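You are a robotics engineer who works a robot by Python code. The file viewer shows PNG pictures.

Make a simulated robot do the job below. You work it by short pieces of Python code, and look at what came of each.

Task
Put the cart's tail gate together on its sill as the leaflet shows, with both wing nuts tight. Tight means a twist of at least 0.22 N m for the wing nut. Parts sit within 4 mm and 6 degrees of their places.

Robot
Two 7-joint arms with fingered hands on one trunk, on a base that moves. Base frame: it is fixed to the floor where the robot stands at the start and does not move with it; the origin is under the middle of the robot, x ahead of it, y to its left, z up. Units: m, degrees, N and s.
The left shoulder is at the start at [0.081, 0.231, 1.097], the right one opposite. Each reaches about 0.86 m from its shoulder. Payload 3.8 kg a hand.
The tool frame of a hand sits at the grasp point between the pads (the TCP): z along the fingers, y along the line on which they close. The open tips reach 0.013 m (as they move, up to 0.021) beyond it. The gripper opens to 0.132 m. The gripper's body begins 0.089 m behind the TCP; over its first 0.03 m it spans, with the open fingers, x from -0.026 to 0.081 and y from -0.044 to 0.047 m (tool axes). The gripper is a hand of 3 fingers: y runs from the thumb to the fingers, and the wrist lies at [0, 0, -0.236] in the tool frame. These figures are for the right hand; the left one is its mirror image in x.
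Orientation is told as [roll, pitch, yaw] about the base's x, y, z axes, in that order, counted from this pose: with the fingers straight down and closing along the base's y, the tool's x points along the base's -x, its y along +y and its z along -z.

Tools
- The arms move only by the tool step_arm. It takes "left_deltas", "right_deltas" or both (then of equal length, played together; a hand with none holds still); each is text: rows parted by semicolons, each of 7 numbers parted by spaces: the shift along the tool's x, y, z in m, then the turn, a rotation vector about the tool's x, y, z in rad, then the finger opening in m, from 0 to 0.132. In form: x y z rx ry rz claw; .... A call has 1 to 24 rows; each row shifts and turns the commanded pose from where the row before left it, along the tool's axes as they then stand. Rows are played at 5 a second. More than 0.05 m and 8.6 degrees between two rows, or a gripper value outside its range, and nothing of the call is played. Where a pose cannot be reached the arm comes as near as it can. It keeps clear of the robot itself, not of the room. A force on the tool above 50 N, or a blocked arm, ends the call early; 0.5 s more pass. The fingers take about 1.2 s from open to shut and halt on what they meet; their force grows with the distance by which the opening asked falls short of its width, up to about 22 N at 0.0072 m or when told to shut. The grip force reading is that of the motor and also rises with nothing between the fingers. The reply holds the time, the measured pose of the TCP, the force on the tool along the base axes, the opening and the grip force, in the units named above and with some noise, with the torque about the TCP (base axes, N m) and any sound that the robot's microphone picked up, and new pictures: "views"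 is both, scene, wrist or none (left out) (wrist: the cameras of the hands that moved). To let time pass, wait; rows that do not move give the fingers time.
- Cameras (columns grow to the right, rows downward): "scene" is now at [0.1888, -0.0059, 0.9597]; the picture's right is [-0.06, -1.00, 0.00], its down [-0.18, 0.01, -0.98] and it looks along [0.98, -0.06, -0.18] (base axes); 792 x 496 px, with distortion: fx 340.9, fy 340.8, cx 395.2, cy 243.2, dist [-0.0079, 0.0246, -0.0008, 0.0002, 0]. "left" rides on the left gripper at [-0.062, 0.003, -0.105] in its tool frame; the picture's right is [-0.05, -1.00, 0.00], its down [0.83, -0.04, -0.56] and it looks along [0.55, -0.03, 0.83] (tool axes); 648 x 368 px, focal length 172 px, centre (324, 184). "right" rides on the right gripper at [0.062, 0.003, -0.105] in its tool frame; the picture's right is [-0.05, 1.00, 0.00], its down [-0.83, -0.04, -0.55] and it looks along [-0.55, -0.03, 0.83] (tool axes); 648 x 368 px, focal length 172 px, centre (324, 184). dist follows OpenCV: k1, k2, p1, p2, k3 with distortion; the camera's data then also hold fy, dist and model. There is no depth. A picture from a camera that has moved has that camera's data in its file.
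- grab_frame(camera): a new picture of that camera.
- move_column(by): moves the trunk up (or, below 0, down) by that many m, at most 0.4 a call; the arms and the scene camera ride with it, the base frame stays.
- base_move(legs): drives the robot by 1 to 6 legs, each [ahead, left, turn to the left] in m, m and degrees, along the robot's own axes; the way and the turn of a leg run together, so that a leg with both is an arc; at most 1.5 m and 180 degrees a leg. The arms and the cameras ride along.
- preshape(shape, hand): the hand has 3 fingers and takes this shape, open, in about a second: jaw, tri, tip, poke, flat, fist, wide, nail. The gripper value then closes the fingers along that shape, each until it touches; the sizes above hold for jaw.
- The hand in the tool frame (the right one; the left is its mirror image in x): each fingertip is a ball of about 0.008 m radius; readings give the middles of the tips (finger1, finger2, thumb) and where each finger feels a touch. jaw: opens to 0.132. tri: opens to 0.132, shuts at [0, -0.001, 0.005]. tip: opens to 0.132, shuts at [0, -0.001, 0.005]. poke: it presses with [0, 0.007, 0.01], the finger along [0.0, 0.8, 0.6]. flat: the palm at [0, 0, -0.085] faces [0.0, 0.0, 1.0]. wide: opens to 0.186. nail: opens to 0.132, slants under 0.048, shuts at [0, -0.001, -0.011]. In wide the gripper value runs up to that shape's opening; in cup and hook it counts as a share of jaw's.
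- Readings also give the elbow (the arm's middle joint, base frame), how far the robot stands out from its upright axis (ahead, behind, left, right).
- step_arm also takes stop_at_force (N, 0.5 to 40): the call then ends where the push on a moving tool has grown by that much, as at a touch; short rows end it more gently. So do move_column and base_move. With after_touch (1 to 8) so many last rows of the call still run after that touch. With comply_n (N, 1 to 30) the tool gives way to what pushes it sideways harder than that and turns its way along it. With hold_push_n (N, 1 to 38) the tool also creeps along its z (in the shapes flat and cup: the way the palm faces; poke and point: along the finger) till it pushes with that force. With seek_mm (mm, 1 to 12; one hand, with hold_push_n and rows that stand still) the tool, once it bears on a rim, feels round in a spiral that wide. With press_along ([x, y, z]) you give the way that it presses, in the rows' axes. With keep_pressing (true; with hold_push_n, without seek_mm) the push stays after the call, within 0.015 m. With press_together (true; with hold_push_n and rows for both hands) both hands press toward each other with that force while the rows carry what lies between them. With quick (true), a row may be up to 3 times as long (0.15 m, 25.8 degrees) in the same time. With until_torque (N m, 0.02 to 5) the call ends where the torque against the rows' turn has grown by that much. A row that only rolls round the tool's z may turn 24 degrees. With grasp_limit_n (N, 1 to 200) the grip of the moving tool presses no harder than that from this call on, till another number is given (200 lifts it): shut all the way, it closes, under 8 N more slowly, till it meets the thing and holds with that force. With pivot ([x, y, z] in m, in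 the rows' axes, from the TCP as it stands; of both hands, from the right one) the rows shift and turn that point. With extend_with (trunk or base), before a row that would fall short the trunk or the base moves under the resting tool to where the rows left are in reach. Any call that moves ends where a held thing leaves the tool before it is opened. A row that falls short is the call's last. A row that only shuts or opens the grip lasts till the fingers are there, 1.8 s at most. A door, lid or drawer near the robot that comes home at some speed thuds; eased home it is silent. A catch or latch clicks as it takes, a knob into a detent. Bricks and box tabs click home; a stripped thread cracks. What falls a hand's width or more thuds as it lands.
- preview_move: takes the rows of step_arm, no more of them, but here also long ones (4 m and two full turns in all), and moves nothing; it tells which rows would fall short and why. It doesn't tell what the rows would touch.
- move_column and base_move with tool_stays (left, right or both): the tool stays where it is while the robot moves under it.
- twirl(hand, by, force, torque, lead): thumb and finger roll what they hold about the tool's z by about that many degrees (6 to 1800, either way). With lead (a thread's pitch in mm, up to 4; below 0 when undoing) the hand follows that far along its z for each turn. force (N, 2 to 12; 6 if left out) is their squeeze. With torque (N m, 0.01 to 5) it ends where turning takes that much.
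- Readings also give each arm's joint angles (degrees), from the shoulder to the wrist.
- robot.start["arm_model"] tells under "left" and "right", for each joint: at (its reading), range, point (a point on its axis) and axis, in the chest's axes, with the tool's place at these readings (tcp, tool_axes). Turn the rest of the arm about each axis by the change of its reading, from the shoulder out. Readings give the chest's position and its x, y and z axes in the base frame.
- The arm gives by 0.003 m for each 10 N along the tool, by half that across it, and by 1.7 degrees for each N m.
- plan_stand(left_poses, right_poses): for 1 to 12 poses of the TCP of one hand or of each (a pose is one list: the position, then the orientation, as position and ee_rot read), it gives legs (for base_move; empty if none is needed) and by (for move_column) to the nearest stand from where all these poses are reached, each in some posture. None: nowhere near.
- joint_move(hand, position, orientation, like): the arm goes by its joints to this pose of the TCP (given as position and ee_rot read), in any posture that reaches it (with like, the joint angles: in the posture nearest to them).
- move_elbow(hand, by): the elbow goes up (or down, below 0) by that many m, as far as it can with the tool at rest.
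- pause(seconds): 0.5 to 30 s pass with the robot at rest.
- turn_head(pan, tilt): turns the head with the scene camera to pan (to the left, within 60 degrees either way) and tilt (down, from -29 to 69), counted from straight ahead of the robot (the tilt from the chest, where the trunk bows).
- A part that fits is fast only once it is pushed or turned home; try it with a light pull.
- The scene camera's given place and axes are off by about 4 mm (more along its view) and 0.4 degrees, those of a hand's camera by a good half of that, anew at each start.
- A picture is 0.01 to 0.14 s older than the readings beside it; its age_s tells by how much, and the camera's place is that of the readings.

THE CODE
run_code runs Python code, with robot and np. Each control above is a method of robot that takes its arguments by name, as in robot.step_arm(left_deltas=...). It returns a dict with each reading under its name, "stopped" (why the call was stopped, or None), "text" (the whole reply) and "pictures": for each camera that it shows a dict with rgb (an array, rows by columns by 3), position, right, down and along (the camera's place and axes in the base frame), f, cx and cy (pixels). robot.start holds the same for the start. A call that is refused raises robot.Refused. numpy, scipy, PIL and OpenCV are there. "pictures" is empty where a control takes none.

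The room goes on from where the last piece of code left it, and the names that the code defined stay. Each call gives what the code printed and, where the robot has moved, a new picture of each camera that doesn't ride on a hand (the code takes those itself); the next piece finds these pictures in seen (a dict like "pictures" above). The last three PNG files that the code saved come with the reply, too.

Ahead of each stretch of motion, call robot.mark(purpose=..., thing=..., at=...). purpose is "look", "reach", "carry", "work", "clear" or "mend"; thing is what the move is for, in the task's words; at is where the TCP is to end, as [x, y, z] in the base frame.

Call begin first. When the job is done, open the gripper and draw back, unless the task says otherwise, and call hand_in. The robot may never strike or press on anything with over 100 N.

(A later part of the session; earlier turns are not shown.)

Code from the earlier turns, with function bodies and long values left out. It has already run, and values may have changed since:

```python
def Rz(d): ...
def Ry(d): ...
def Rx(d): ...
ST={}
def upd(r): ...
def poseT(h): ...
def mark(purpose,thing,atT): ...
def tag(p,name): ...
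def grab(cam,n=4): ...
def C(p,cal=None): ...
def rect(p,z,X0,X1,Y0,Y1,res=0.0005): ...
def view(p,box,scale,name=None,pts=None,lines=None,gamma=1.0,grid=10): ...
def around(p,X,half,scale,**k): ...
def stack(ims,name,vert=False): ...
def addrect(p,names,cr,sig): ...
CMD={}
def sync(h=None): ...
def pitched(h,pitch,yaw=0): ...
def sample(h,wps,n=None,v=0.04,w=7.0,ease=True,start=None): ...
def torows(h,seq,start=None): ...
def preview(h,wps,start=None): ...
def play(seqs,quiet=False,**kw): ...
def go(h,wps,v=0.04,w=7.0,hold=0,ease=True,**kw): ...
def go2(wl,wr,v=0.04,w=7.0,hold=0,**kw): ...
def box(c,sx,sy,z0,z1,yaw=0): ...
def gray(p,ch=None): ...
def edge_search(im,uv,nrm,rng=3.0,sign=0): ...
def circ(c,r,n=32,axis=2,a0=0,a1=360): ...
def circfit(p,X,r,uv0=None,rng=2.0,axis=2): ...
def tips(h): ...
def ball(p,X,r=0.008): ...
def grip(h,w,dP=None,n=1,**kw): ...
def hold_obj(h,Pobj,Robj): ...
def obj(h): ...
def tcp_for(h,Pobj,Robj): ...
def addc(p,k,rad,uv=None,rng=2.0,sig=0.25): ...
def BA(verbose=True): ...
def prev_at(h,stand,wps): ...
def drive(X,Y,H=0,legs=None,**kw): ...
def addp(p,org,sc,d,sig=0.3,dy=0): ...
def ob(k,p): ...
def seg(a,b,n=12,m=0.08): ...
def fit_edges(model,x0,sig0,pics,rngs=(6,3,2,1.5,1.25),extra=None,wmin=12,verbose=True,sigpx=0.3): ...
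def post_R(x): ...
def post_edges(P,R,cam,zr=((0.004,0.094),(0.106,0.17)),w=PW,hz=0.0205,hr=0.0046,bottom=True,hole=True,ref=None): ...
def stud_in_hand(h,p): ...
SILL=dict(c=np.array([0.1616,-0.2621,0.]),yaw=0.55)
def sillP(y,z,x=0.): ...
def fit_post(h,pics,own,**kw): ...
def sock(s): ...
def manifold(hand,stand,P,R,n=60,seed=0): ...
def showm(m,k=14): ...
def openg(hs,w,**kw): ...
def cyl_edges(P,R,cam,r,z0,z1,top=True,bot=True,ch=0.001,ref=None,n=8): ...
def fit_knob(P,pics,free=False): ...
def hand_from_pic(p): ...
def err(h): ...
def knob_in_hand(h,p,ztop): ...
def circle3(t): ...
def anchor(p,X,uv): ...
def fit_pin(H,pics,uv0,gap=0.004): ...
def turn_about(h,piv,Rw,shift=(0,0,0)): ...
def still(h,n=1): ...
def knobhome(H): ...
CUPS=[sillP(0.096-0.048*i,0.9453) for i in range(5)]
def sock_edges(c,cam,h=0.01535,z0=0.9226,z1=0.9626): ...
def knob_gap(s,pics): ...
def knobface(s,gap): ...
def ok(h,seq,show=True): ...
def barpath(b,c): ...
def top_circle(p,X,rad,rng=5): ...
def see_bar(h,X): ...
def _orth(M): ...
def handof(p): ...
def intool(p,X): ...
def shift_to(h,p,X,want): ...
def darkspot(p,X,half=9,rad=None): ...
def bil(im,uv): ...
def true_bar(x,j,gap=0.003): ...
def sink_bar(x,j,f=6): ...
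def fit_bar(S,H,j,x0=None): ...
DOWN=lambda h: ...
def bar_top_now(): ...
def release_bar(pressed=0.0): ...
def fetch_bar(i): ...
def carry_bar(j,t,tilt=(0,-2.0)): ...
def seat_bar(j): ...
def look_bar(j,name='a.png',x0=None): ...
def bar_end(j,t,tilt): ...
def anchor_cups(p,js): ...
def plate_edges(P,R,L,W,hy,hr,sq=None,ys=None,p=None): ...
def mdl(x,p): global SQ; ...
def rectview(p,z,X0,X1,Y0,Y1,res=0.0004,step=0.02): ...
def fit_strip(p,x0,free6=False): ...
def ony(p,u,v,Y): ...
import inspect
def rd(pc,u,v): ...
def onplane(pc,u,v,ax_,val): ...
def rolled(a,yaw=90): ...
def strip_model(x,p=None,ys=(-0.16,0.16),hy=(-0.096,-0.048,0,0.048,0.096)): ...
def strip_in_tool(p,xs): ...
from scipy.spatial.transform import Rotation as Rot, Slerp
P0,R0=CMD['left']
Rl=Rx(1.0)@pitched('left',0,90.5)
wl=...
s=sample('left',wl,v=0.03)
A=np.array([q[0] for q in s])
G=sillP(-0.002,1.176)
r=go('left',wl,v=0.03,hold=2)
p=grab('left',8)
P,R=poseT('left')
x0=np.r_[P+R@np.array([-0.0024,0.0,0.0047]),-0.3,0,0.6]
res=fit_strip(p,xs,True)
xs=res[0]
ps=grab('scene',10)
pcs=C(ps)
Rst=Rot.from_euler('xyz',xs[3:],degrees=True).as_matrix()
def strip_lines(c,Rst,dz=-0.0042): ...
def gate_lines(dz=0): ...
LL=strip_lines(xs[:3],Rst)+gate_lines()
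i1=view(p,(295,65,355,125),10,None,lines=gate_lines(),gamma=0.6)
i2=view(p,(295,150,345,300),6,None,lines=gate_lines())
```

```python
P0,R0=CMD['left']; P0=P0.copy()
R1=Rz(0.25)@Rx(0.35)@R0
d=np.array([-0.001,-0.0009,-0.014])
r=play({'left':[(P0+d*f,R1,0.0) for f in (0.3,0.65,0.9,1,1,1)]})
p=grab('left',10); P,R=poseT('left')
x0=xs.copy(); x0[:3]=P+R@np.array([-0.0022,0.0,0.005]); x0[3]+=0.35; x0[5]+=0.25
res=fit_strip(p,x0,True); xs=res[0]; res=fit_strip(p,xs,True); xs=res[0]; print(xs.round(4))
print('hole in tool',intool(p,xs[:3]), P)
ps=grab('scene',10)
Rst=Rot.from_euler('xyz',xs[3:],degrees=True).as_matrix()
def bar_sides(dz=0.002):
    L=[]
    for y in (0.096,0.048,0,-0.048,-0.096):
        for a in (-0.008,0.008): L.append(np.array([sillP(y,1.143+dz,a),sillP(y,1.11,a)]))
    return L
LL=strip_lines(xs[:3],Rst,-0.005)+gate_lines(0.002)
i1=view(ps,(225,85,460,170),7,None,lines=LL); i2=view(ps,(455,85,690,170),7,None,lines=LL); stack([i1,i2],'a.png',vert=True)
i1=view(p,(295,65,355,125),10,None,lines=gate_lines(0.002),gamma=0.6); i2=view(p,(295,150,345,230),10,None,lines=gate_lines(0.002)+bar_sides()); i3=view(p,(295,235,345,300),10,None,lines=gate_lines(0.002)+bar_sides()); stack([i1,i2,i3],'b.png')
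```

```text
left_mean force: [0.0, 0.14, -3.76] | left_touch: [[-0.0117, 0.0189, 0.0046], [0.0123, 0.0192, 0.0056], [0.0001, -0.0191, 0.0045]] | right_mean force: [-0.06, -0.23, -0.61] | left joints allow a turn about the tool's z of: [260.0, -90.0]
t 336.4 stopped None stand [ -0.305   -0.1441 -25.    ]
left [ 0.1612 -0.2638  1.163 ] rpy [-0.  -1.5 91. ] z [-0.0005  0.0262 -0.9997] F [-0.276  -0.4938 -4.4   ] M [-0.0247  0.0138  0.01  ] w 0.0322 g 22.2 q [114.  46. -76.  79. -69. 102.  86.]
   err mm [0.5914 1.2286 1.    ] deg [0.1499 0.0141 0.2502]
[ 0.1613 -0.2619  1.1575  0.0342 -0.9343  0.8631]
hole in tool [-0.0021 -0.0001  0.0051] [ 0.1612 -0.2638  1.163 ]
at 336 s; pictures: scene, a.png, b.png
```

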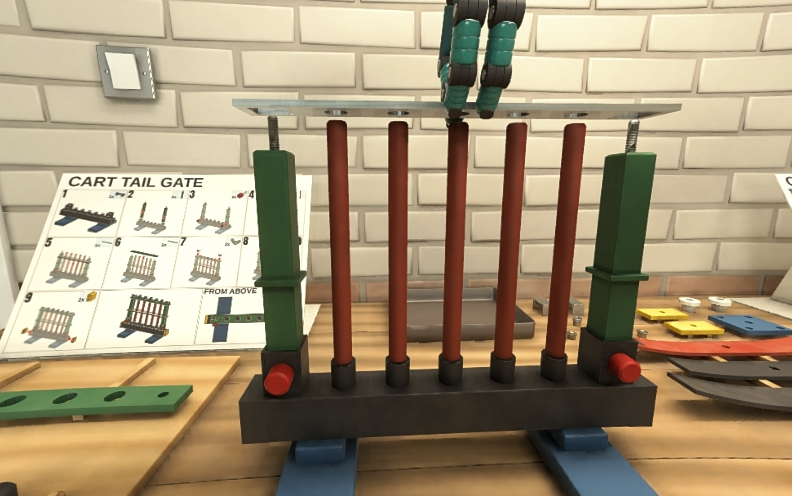

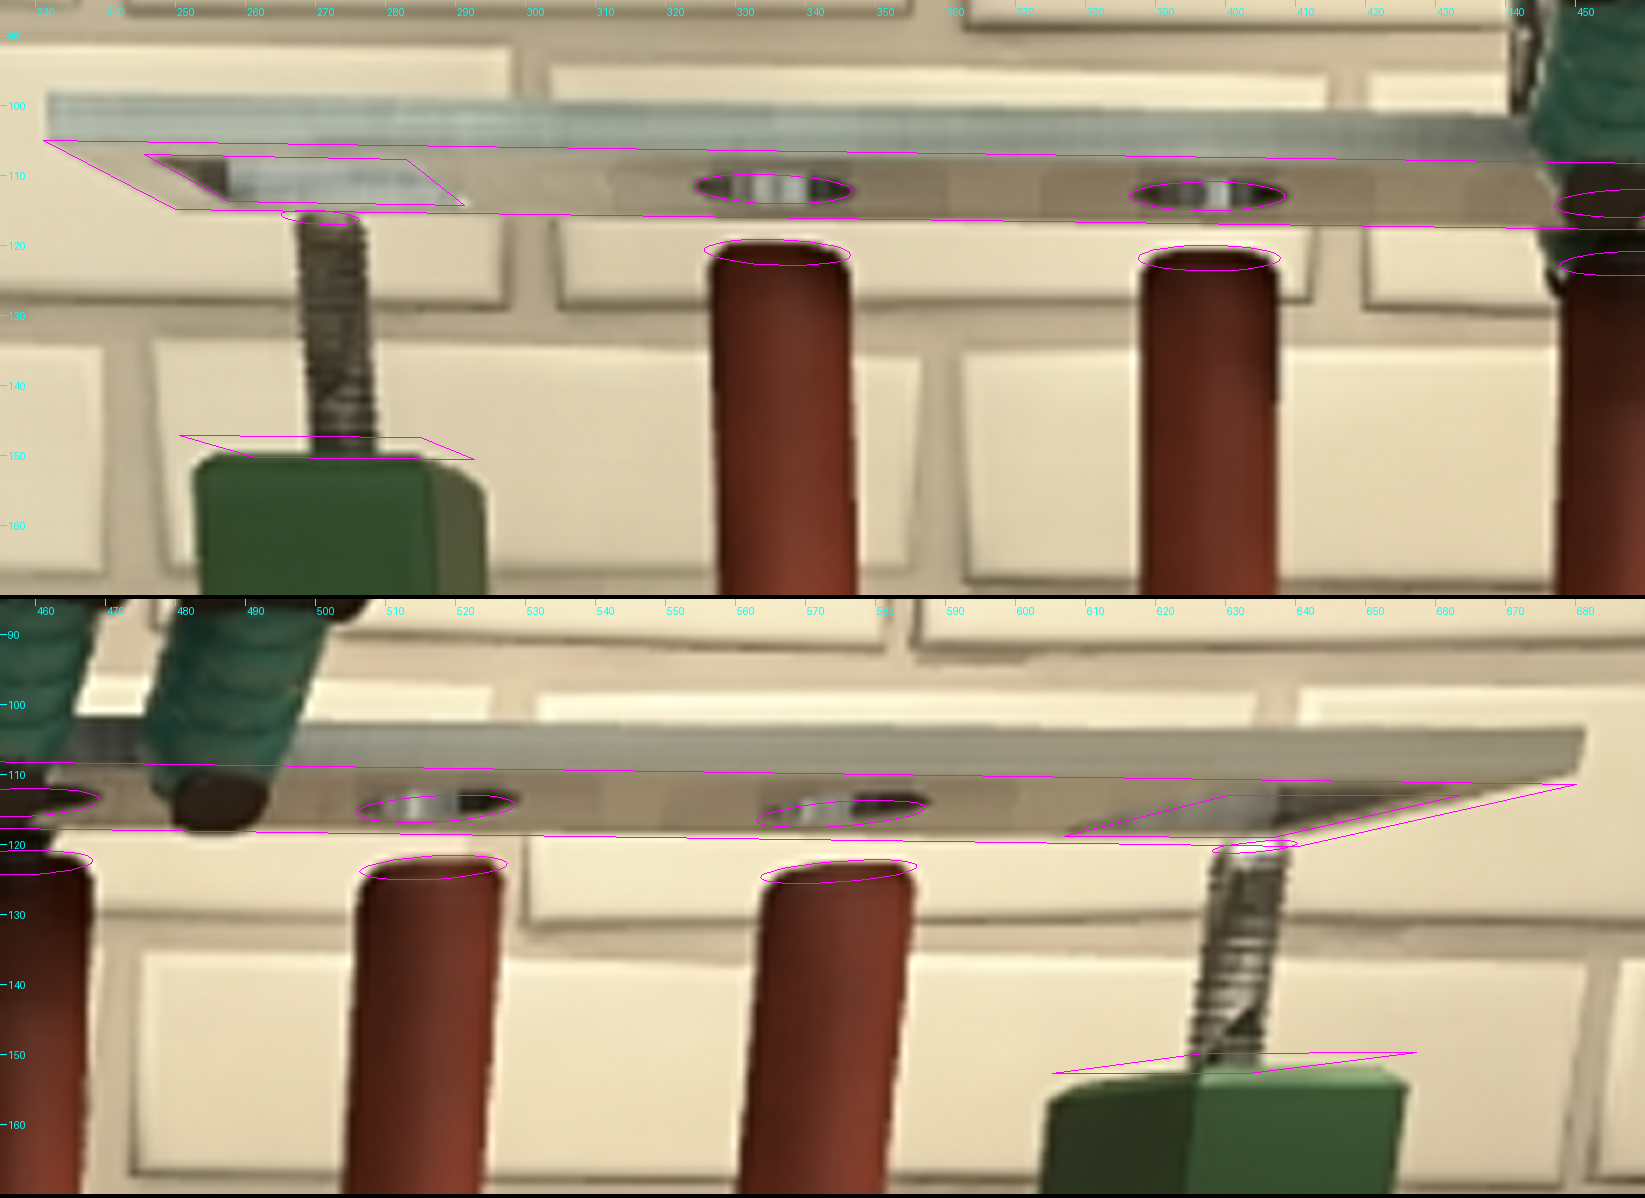

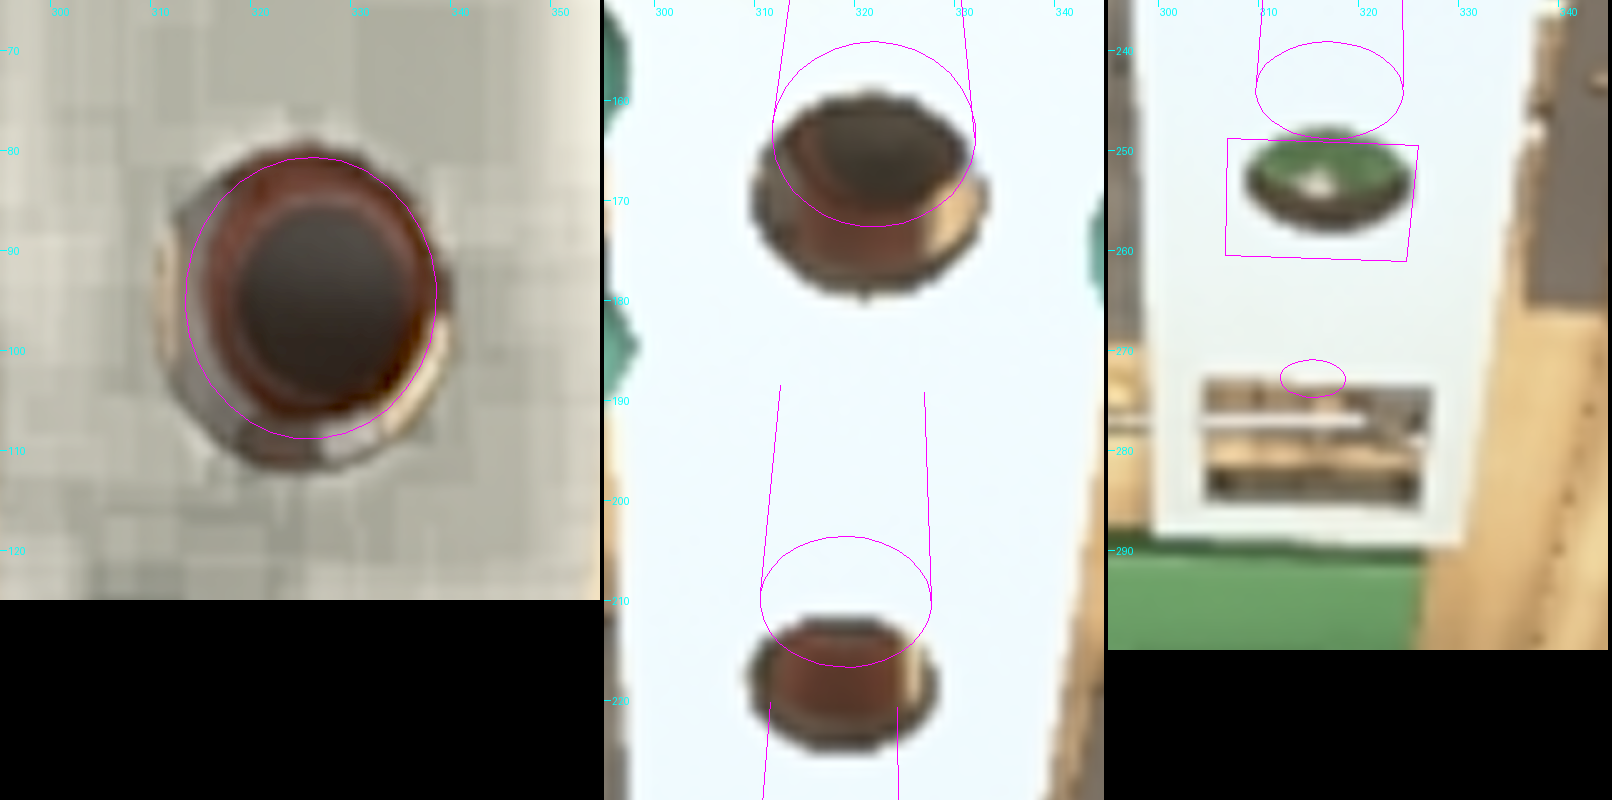

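```python
P0,R0=CMD['left']; P0=P0.copy()
R1=Rz(-0.27)@R0
Q=P0+[0.001,0,0]
mark('carry','grey strip',sillP(-0.002,1.07))
r=play({'left':[(Q+[0,0,-d],R1,0.0) for d in (0.001,0.002,0.004,0.006,0.008,0.010,0.012,0.015,0.019,0.023)]},stop_at_force=4)
p=grab('left',8); P,R=poseT('left')
x0=xs.copy(); x0[:3]=P+R@np.array([-0.0022,0.0,0.005])
res=fit_strip(p,x0,True); xs=res[0]; print(xs.round(4)); print('hole in tool',intool(p,xs[:3]), P, ST['left_touch'])
view(p,(270,60,380,300),4,'a.png',lines=res[1])
```

```text
left_touch: [[-0.0124, 0.0183, 0.005], [0.0122, 0.0189, 0.0056], [-0.0001, -0.0183, 0.0035]] | left joints allow a turn about the tool's z of: [260.0, -90.0]
t 338.9 stopped None stand [ -0.305   -0.1441 -25.    ]
left [ 0.1643 -0.264   1.1391] rpy [ 0.  -1.6 90.5] z [-0.0002  0.0279 -0.9996] F [-0.7008 -0.0944 -3.5   ] M [-0.0494  0.0276  0.01  ] w 0.0323 g 21.7 q [112.  46. -76.  81. -70. 100.  86.]
   err mm [2.6813 0.9597 0.1   ] deg [0.2499 0.0139 0.0202]
[ 0.1637 -0.2626  1.1328  0.2461 -0.7637  0.463 ]
hole in tool [-0.0023 -0.0003  0.0049] [ 0.1643 -0.264   1.1391] [[-0.0124, 0.0183, 0.005], [0.0122, 0.0189, 0.0056], [-0.0001, -0.0183, 0.0035]]
at 339 s; pictures: scene, a.png
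```

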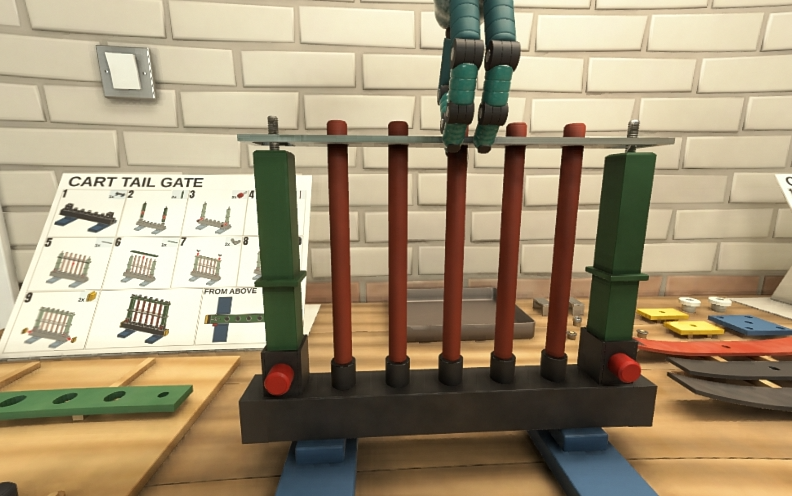

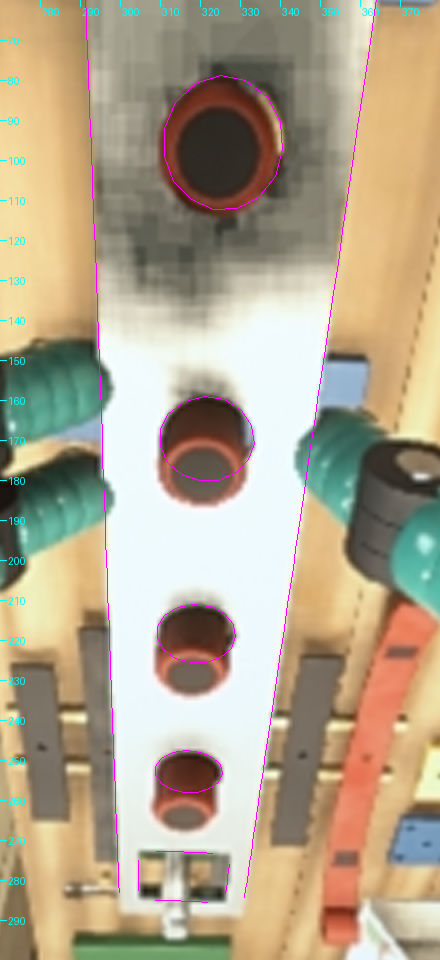

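```python
P0,R0=CMD['left']; P0=P0.copy()
Q=P0+[-0.0012,0.0002,0]
r=play({'left':[(Q+[0,0,-d],R0,0.0) for d in (0.001,0.003,0.005,0.007,0.009,0.012,0.016,0.021,0.026,0.031,0.036,0.041,0.046,0.051,0.056,0.061,0.065)]},stop_at_force=5)
p=grab('left',8); P,R=poseT('left'); print(ST['left_touch'])
view(p,(180,0,480,330),3,'a.png')
```

```text
left_touch: [[-0.0121, 0.0194, 0.0051], [0.012, 0.019, 0.0051], [-0.0007, -0.0193, 0.0035]] | left joints allow a turn about the tool's z of: [260.0, -110.0]
t 343.0 stopped None stand [ -0.305   -0.1441 -25.    ]
left [ 0.1612 -0.2647  1.0726] rpy [ 0.  -1.6 90.5] z [-0.0002  0.0279 -0.9996] F [-0.4393  0.0835 -4.5   ] M [-0.0013  0.0412  0.    ] w 0.0321 g 22.1 q [107.  47. -79.  88. -73.  92.  89.]
   err mm [ 0.7478  0.0809 -1.4   ] deg [0.2499 0.0139 0.0202]
[[-0.0121, 0.0194, 0.0051], [0.012, 0.019, 0.0051], [-0.0007, -0.0193, 0.0035]]
at 343 s; pictures: scene, a.png
```

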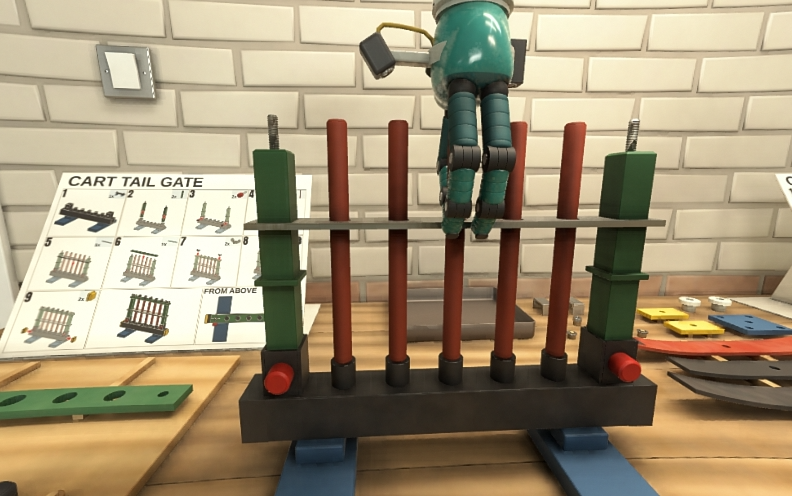

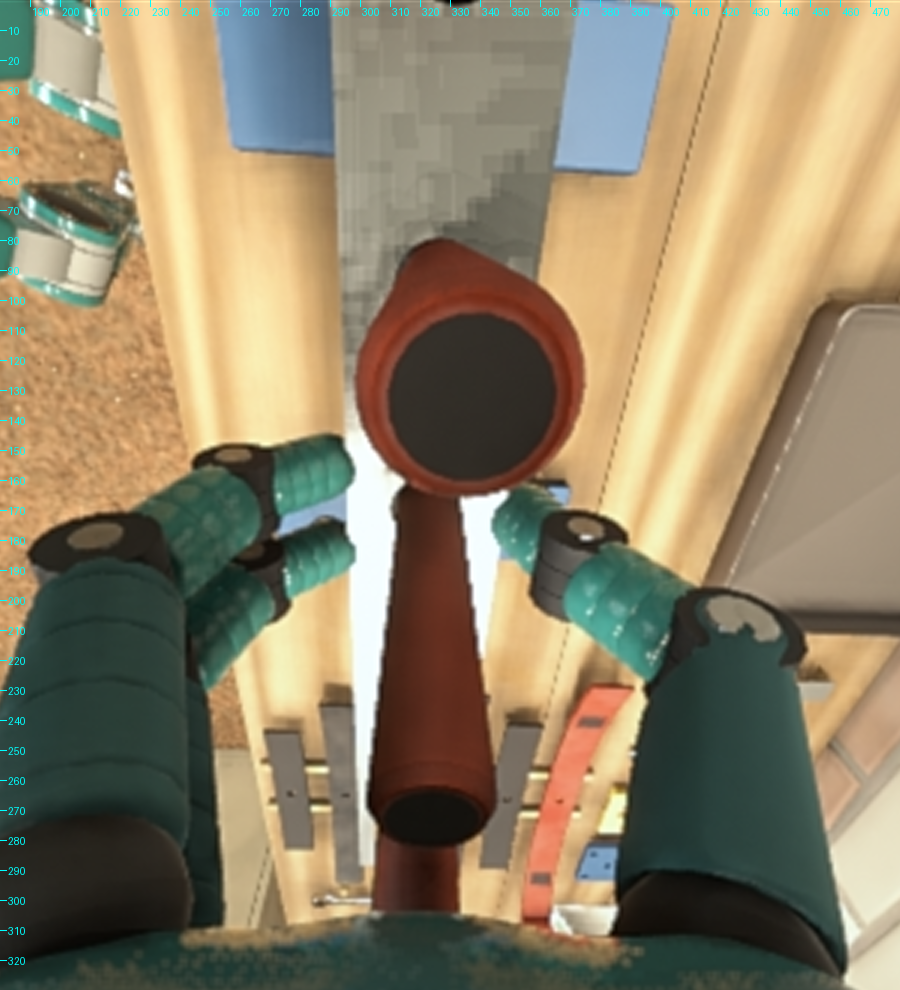

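```python
P0,R0=CMD['left']; P0=P0.copy()
r=play({'left':[(P0+[0,0,-d],R0,0.0) for d in (0.004,0.008,0.012,0.016,0.020,0.024,0.028,0.032,0.036,0.039,0.041)]},stop_at_force=3)
print(ST['left_touch'])
ps=grab('scene',6); view(ps,(340,40,560,300),4,'a.png')
```

```text
left_touch: [[-0.0127, 0.0184, 0.0047], [0.0114, 0.0191, 0.0053], [0.0, -0.0192, 0.0037]] | left joints allow a turn about the tool's z of: [260.0, -110.0] | stopped in row 6 (left hand): the force on the tool changed by as much as was asked; the commanded pose now lies on the row's line, as far along as the tool got
t 344.7 stopped stopped in row 6 (left hand): the force on the tool changed by as much as was asked; the commanded pose now lies on the row's line, as far along as the tool got stand [ -0.3049  -0.1441 -25.    ]
left [ 0.1607 -0.265   1.0593] rpy [ 0.  -1.6 90.5] z [-0.0002  0.0279 -0.9996] F [-0.6299  0.7571 -2.7   ] M [-0.0151  0.0165 -0.03  ] w 0.0321 g 22.1 q [106.  47. -80.  88. -74.  91.  89.]
   err mm [0. 0. 0.] deg [0. 0. 0.]
[[-0.0127, 0.0184, 0.0047], [0.0114, 0.0191, 0.0053], [0.0, -0.0192, 0.0037]]
at 345 s; pictures: scene, a.png
```

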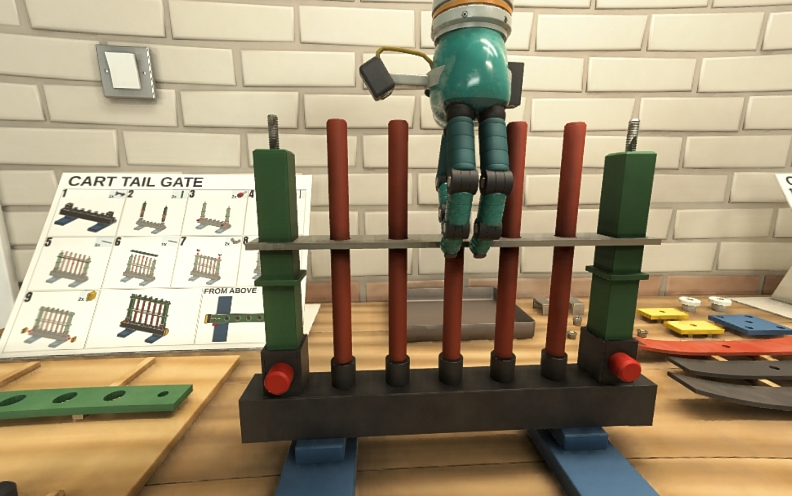

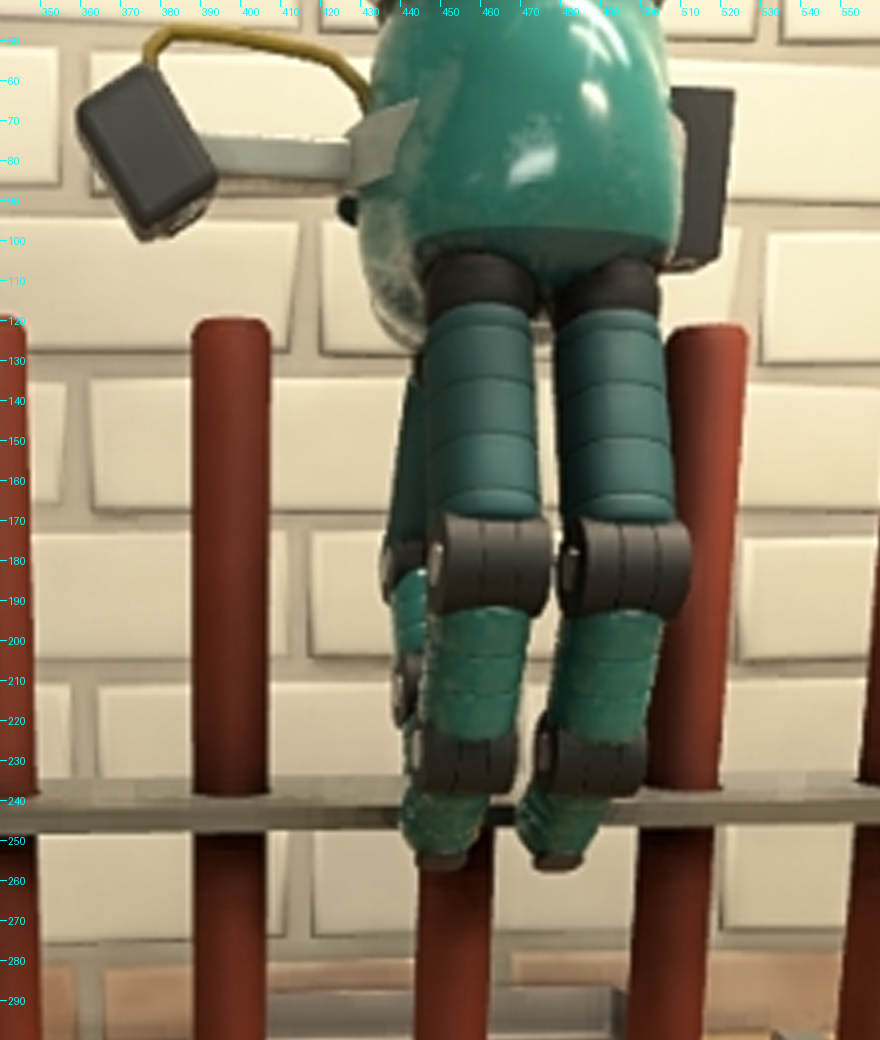

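```python
P0,R0=CMD['left']; P0=P0.copy()
mark('clear','grey strip',P0+[0,0,0.05])
r=play({'left':[(P0,R0,0.036),(P0,R0,0.044),(P0+[0,0,0.003],R0,0.052),(P0+[0,0,0.015],R0,0.054),(P0+[0,0,0.04],R0,0.054)]})
print(r['text'].split('\n')[-3:]); print([l for l in r['text'].split('\n') if 'heard' in l])
ps=grab('scene',6); i1=view(ps,(230,240,360,310),7,None); i2=view(ps,(540,235,670,305),7,None); stack([i1,i2],'a.png')
```

```text
left joints allow a turn about the tool's z of: [260.0, -90.0]
t 347.4 stopped None stand [ -0.305   -0.1441 -25.    ]
left [ 0.1626 -0.2655  1.1006] rpy [ 0.  -1.6 90.5] z [-0.0002  0.0279 -0.9996] F [ 0.5356 -0.0563  0.5   ] M [0.0427 0.0329 0.    ] w 0.0536 g 0.2 q [109.  47. -78.  86. -72.  95.  88.]
   err mm [ 1.8808 -0.4031  1.3   ] deg [0. 0. 0.]
['chest axes: [[0.7505, -0.6497, -0.1207], [0.6545, 0.7561, 0.0], [0.0913, -0.079, 0.9927]]', 'head pan, tilt: [22.0, 10.0]', 'stops so far: 1']
[]
at 347 s; pictures: scene, a.png
```

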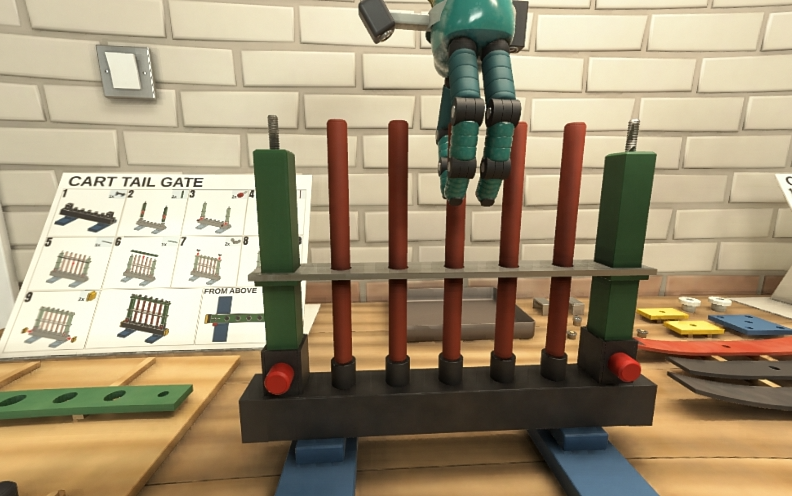

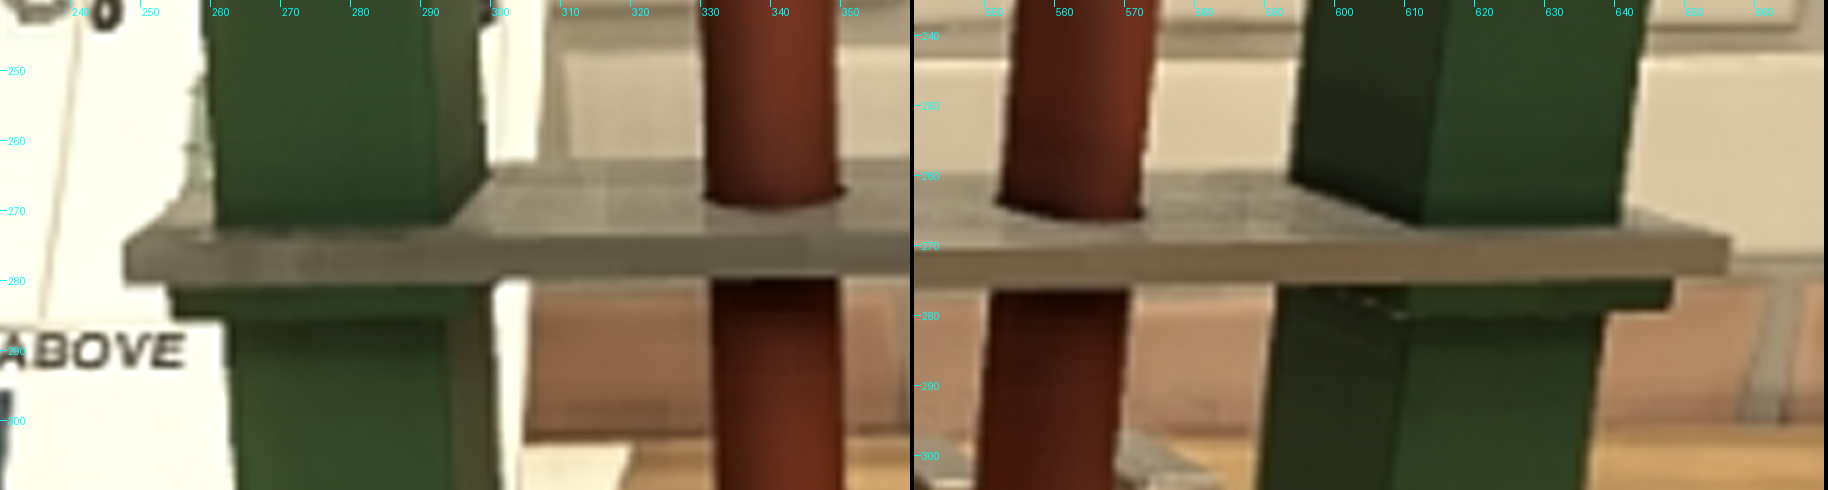

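```python
ps=grab('scene',10); view(ps,(0,165,320,360),5,'b.png')
sync('left'); P0,R0=CMD['left']; P0=P0.copy()
Rg=pitched('left',0,89.2)
RAILC=np.array([0.2293,0.178,0.875])
mark('reach','green top rail',RAILC+[0,0,0.003])
wl=[(np.array([0.162,-0.245,1.16]),R0,0.054),(np.array([0.168,-0.15,1.19]),R0,0.052),(np.array([0.19,-0.02,1.17]),Rg,0.05),(np.array([0.225,0.14,1.00]),Rg,0.048),(RAILC+[0,0,0.035],Rg,0.048)]
preview('left',[(a,b) for a,b,c in wl])
r=go('left',wl,hold=2)
p=grab('left',8); view(p,(0,0,648,368),2,'a.png')
```

```text
every row is in reach
left fingertips at the last pose, as now bent (base frame): [[0.739, 0.058, 0.904], [0.731, 0.035, 0.904], [0.803, 0.026, 0.905]]
left_mean force: [0.17, 0.11, -0.04] | right_mean force: [-0.13, 0.32, 0.27] | left joints allow a turn about the tool's z of: [200.0, -130.0]
t 351.1 stopped None stand [ -0.305   -0.1441 -25.    ]
left [0.2264 0.1807 0.9086] rpy [ 0.2  0.  89.4] z [-0.0035  0.     -1.    ] F [-0.5501 -0.2596  0.5   ] M [ 0.0343 -0.0111  0.    ] w 0.0486 g 0.0 q [ 71. 104. -86. 103. -78.  64.  36.]
   err mm [-2.9376  2.6597 -1.4   ] deg [0.0024 0.2    0.2   ]
at 351 s; pictures: scene, b.png, a.png
```

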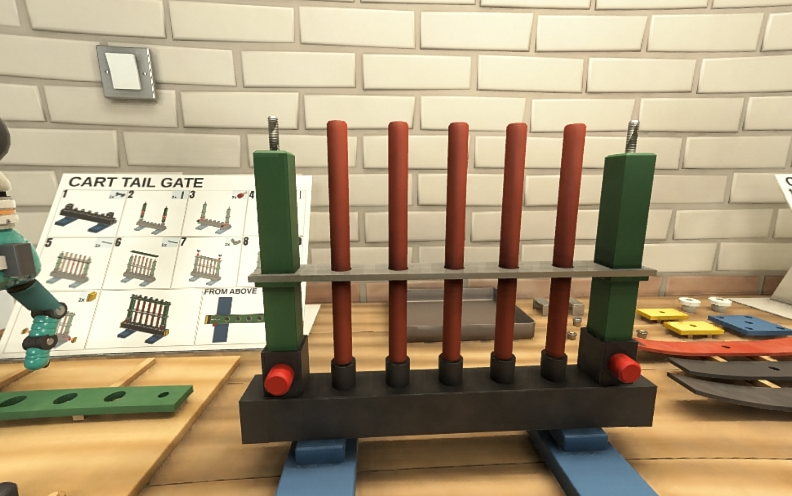

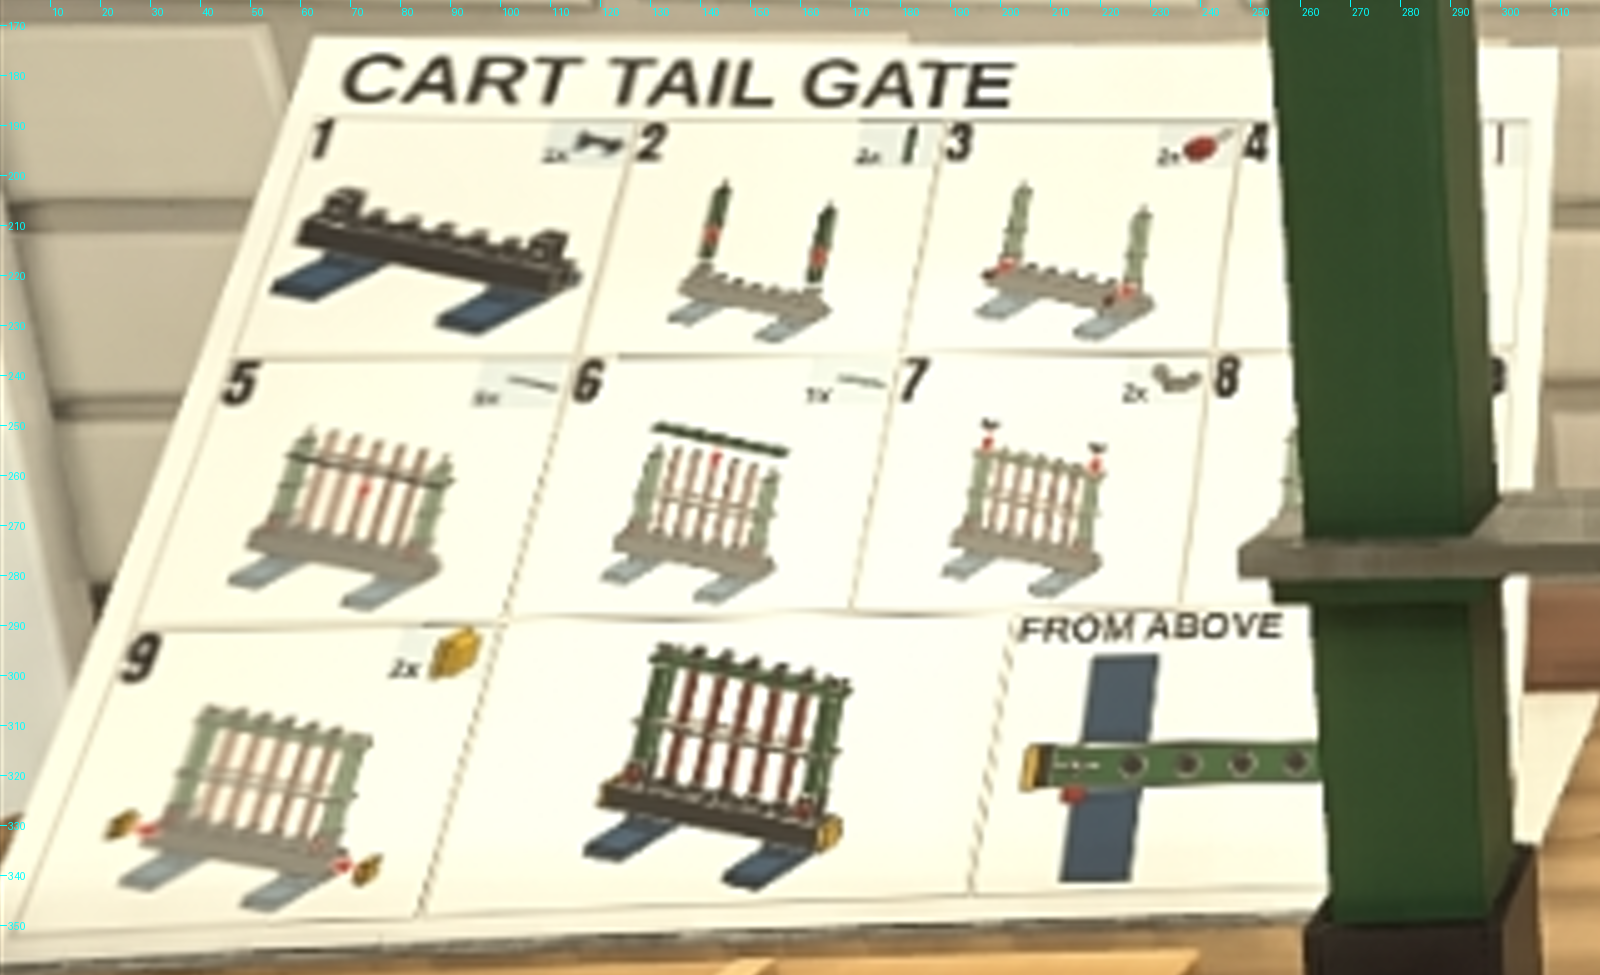

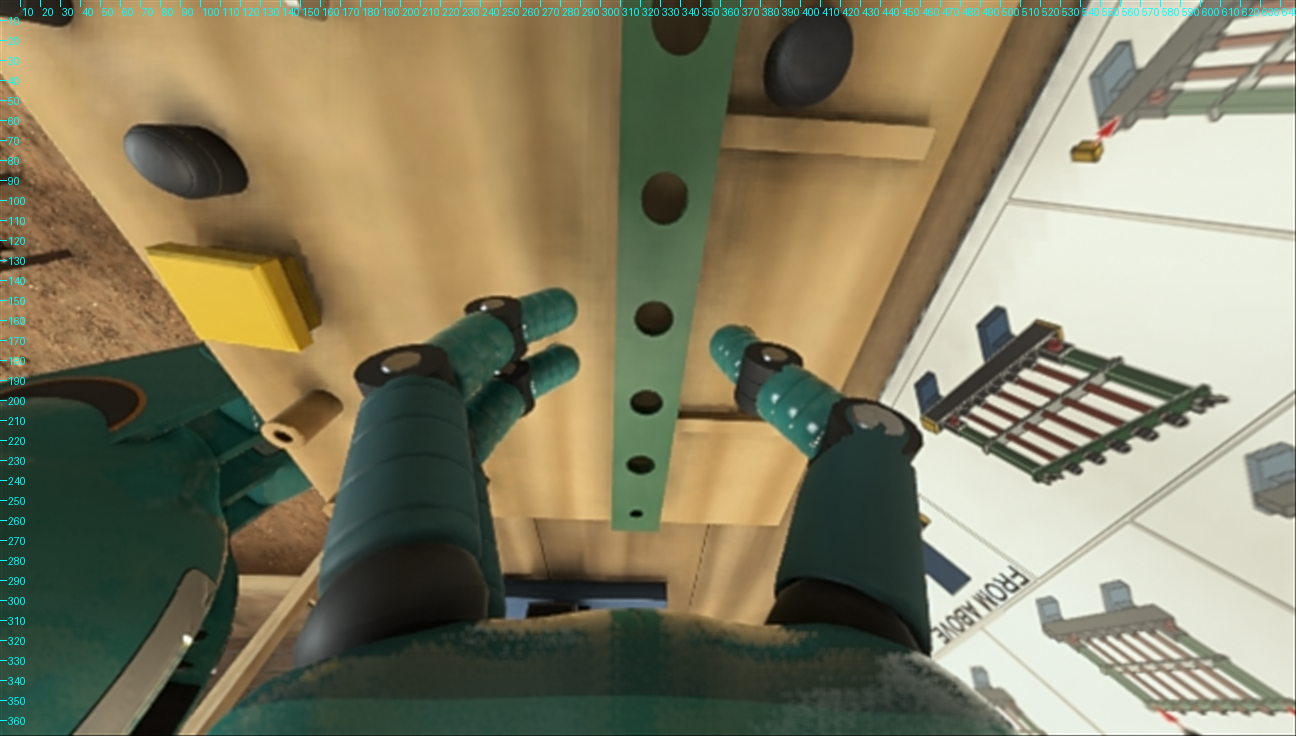

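```python
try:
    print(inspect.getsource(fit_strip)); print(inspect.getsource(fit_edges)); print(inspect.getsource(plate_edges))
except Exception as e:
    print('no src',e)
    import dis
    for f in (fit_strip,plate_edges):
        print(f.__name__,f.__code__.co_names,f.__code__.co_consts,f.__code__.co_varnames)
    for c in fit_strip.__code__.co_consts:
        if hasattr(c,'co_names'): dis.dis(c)
```

```text
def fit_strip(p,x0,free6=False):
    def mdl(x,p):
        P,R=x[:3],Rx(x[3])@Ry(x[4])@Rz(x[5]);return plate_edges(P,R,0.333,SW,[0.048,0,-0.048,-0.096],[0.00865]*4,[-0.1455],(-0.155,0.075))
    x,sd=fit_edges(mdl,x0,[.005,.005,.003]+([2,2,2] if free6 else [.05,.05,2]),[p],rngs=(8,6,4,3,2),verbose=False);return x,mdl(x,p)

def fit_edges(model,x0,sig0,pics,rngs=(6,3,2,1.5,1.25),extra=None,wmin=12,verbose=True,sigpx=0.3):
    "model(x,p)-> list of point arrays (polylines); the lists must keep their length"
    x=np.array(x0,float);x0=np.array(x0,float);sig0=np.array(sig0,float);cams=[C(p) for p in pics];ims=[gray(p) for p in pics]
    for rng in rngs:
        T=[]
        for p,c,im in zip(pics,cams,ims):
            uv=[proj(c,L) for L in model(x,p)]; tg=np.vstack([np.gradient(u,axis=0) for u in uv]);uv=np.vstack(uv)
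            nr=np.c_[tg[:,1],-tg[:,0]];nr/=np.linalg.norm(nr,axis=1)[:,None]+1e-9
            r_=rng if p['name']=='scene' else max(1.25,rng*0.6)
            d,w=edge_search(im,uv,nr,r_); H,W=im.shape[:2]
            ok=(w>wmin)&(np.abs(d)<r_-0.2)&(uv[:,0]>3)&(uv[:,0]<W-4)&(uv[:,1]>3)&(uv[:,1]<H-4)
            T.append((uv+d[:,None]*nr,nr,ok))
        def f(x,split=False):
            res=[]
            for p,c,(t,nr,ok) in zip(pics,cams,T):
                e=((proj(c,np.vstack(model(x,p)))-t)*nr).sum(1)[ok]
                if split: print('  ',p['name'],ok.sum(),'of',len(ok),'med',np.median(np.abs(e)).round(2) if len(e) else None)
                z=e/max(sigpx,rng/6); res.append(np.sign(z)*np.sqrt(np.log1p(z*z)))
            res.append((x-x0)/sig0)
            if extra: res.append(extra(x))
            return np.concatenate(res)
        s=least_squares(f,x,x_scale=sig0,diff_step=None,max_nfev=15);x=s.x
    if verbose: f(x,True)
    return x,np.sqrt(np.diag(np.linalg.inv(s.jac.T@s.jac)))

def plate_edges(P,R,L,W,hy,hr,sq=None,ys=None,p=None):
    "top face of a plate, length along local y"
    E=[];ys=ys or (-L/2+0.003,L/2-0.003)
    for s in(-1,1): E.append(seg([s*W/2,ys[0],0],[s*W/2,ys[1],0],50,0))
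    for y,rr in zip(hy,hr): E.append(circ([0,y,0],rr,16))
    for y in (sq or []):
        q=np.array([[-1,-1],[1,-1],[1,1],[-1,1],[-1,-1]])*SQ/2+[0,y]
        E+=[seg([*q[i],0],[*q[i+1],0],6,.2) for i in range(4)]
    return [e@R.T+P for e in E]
at 351 s; pictures: none, as the robot has not moved
```

```python
RW,RH,RS_=0.034,0.00875,0.0046
def rail_mdl(x,W=None,hr=None,sr=None):
    P,R=x[:3],Rx(x[3])@Ry(x[4])@Rz(x[5])
    return plate_edges(P,R,0.333,W or RW,[0.048,0,-0.048,-0.096,-0.1455],[hr or RH]*4+[sr or RS_],None,(-0.155,0.075))
xr0=np.array([0.2293,0.178,0.875,0,0,-0.8,RW,RH,RS_])
xr,sd=fit_edges(lambda x,p: rail_mdl(x,x[6],x[7],x[8]),xr0,[.005,.005,.003,.5,.05,2,.002,.001,.001],[p],rngs=(8,6,4,3,2))
print(xr.round(4),sd.round(4))
RW,RH,RS_=xr[6:9]
def fit_rail(p,x0,free6=True):
    x,sd=fit_edges(lambda x,p: rail_mdl(x),x0,[.005,.005,.003]+([2,2,2] if free6 else [.05,.05,2]),[p],rngs=(8,6,4,3,2),verbose=False); return x,rail_mdl(x)
xr=xr[:6]
print(intool(p,xr[:3]))
view(p,(280,0,380,280),4,'a.png',lines=rail_mdl(xr),gamma=0.7)
```

```text
left 180 of 180 med 0.11
[ 0.2316  0.1775  0.8749  0.3145  0.0002 -1.7546  0.0338  0.0085  0.0041] [0.     0.0001 0.0003 0.1193 0.05   0.0272 0.0001 0.0001 0.0002]
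[ 0.0025 -0.0047  0.0331]
at 351 s; pictures: a.png
```

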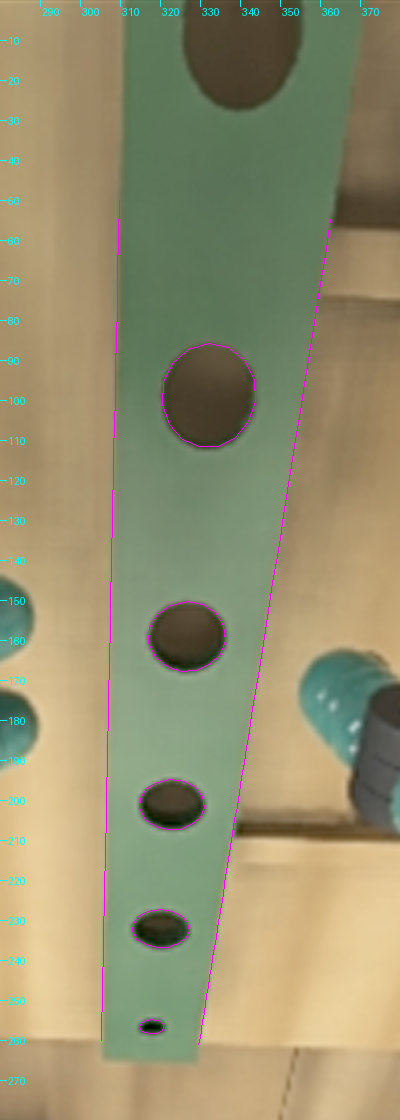

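```python
sync('left'); P0,R0=CMD['left']; P0=P0.copy()
e=intool(p,xr[:3])
R1=pitched('left',0,88.3)
d=R0@(e-np.array([0,0,0.0035])); d[:2]*=0.9; print(d)
seq=[(P0+d*np.array([a,a,b]),R1,0.046) for a,b in [(0.5,0.12),(0.9,0.35),(1,0.6),(1,0.8),(1,0.93),(1,1),(1,1),(1,1)]]
r=play({'left':seq},stop_at_force=4)
p=grab('left',8); xr,L=fit_rail(p,xr); print(xr.round(4),intool(p,xr[:3]))
view(p,(240,60,420,300),4,'a.png',lines=L,gamma=0.8)
```

```text
[ 0.0041 -0.0023 -0.0296]
left_mean force: [-0.12, -0.33, -0.72] | right_mean force: [-0.35, 0.02, -0.32] | left joints allow a turn about the tool's z of: [200.0, -130.0]
t 353.1 stopped None stand [ -0.305   -0.1441 -25.    ]
left [0.2308 0.1779 0.8793] rpy [ 0.1  0.1 88.5] z [-0.0018 -0.0017 -1.    ] F [ 1.0566 -0.4285 -0.1   ] M [ 0.0082 -0.0289 -0.01  ] w 0.0465 g 0.1 q [ 74. 101. -94. 101. -79.  60.  36.]
   err mm [ 0.293  -0.5359  0.3438] deg [-0.0972  0.1028  0.1999]
[ 0.2321  0.1773  0.8755  0.2322  0.3685 -1.7385] [-0.0009  0.      0.0037]
at 353 s; pictures: scene, a.png
```

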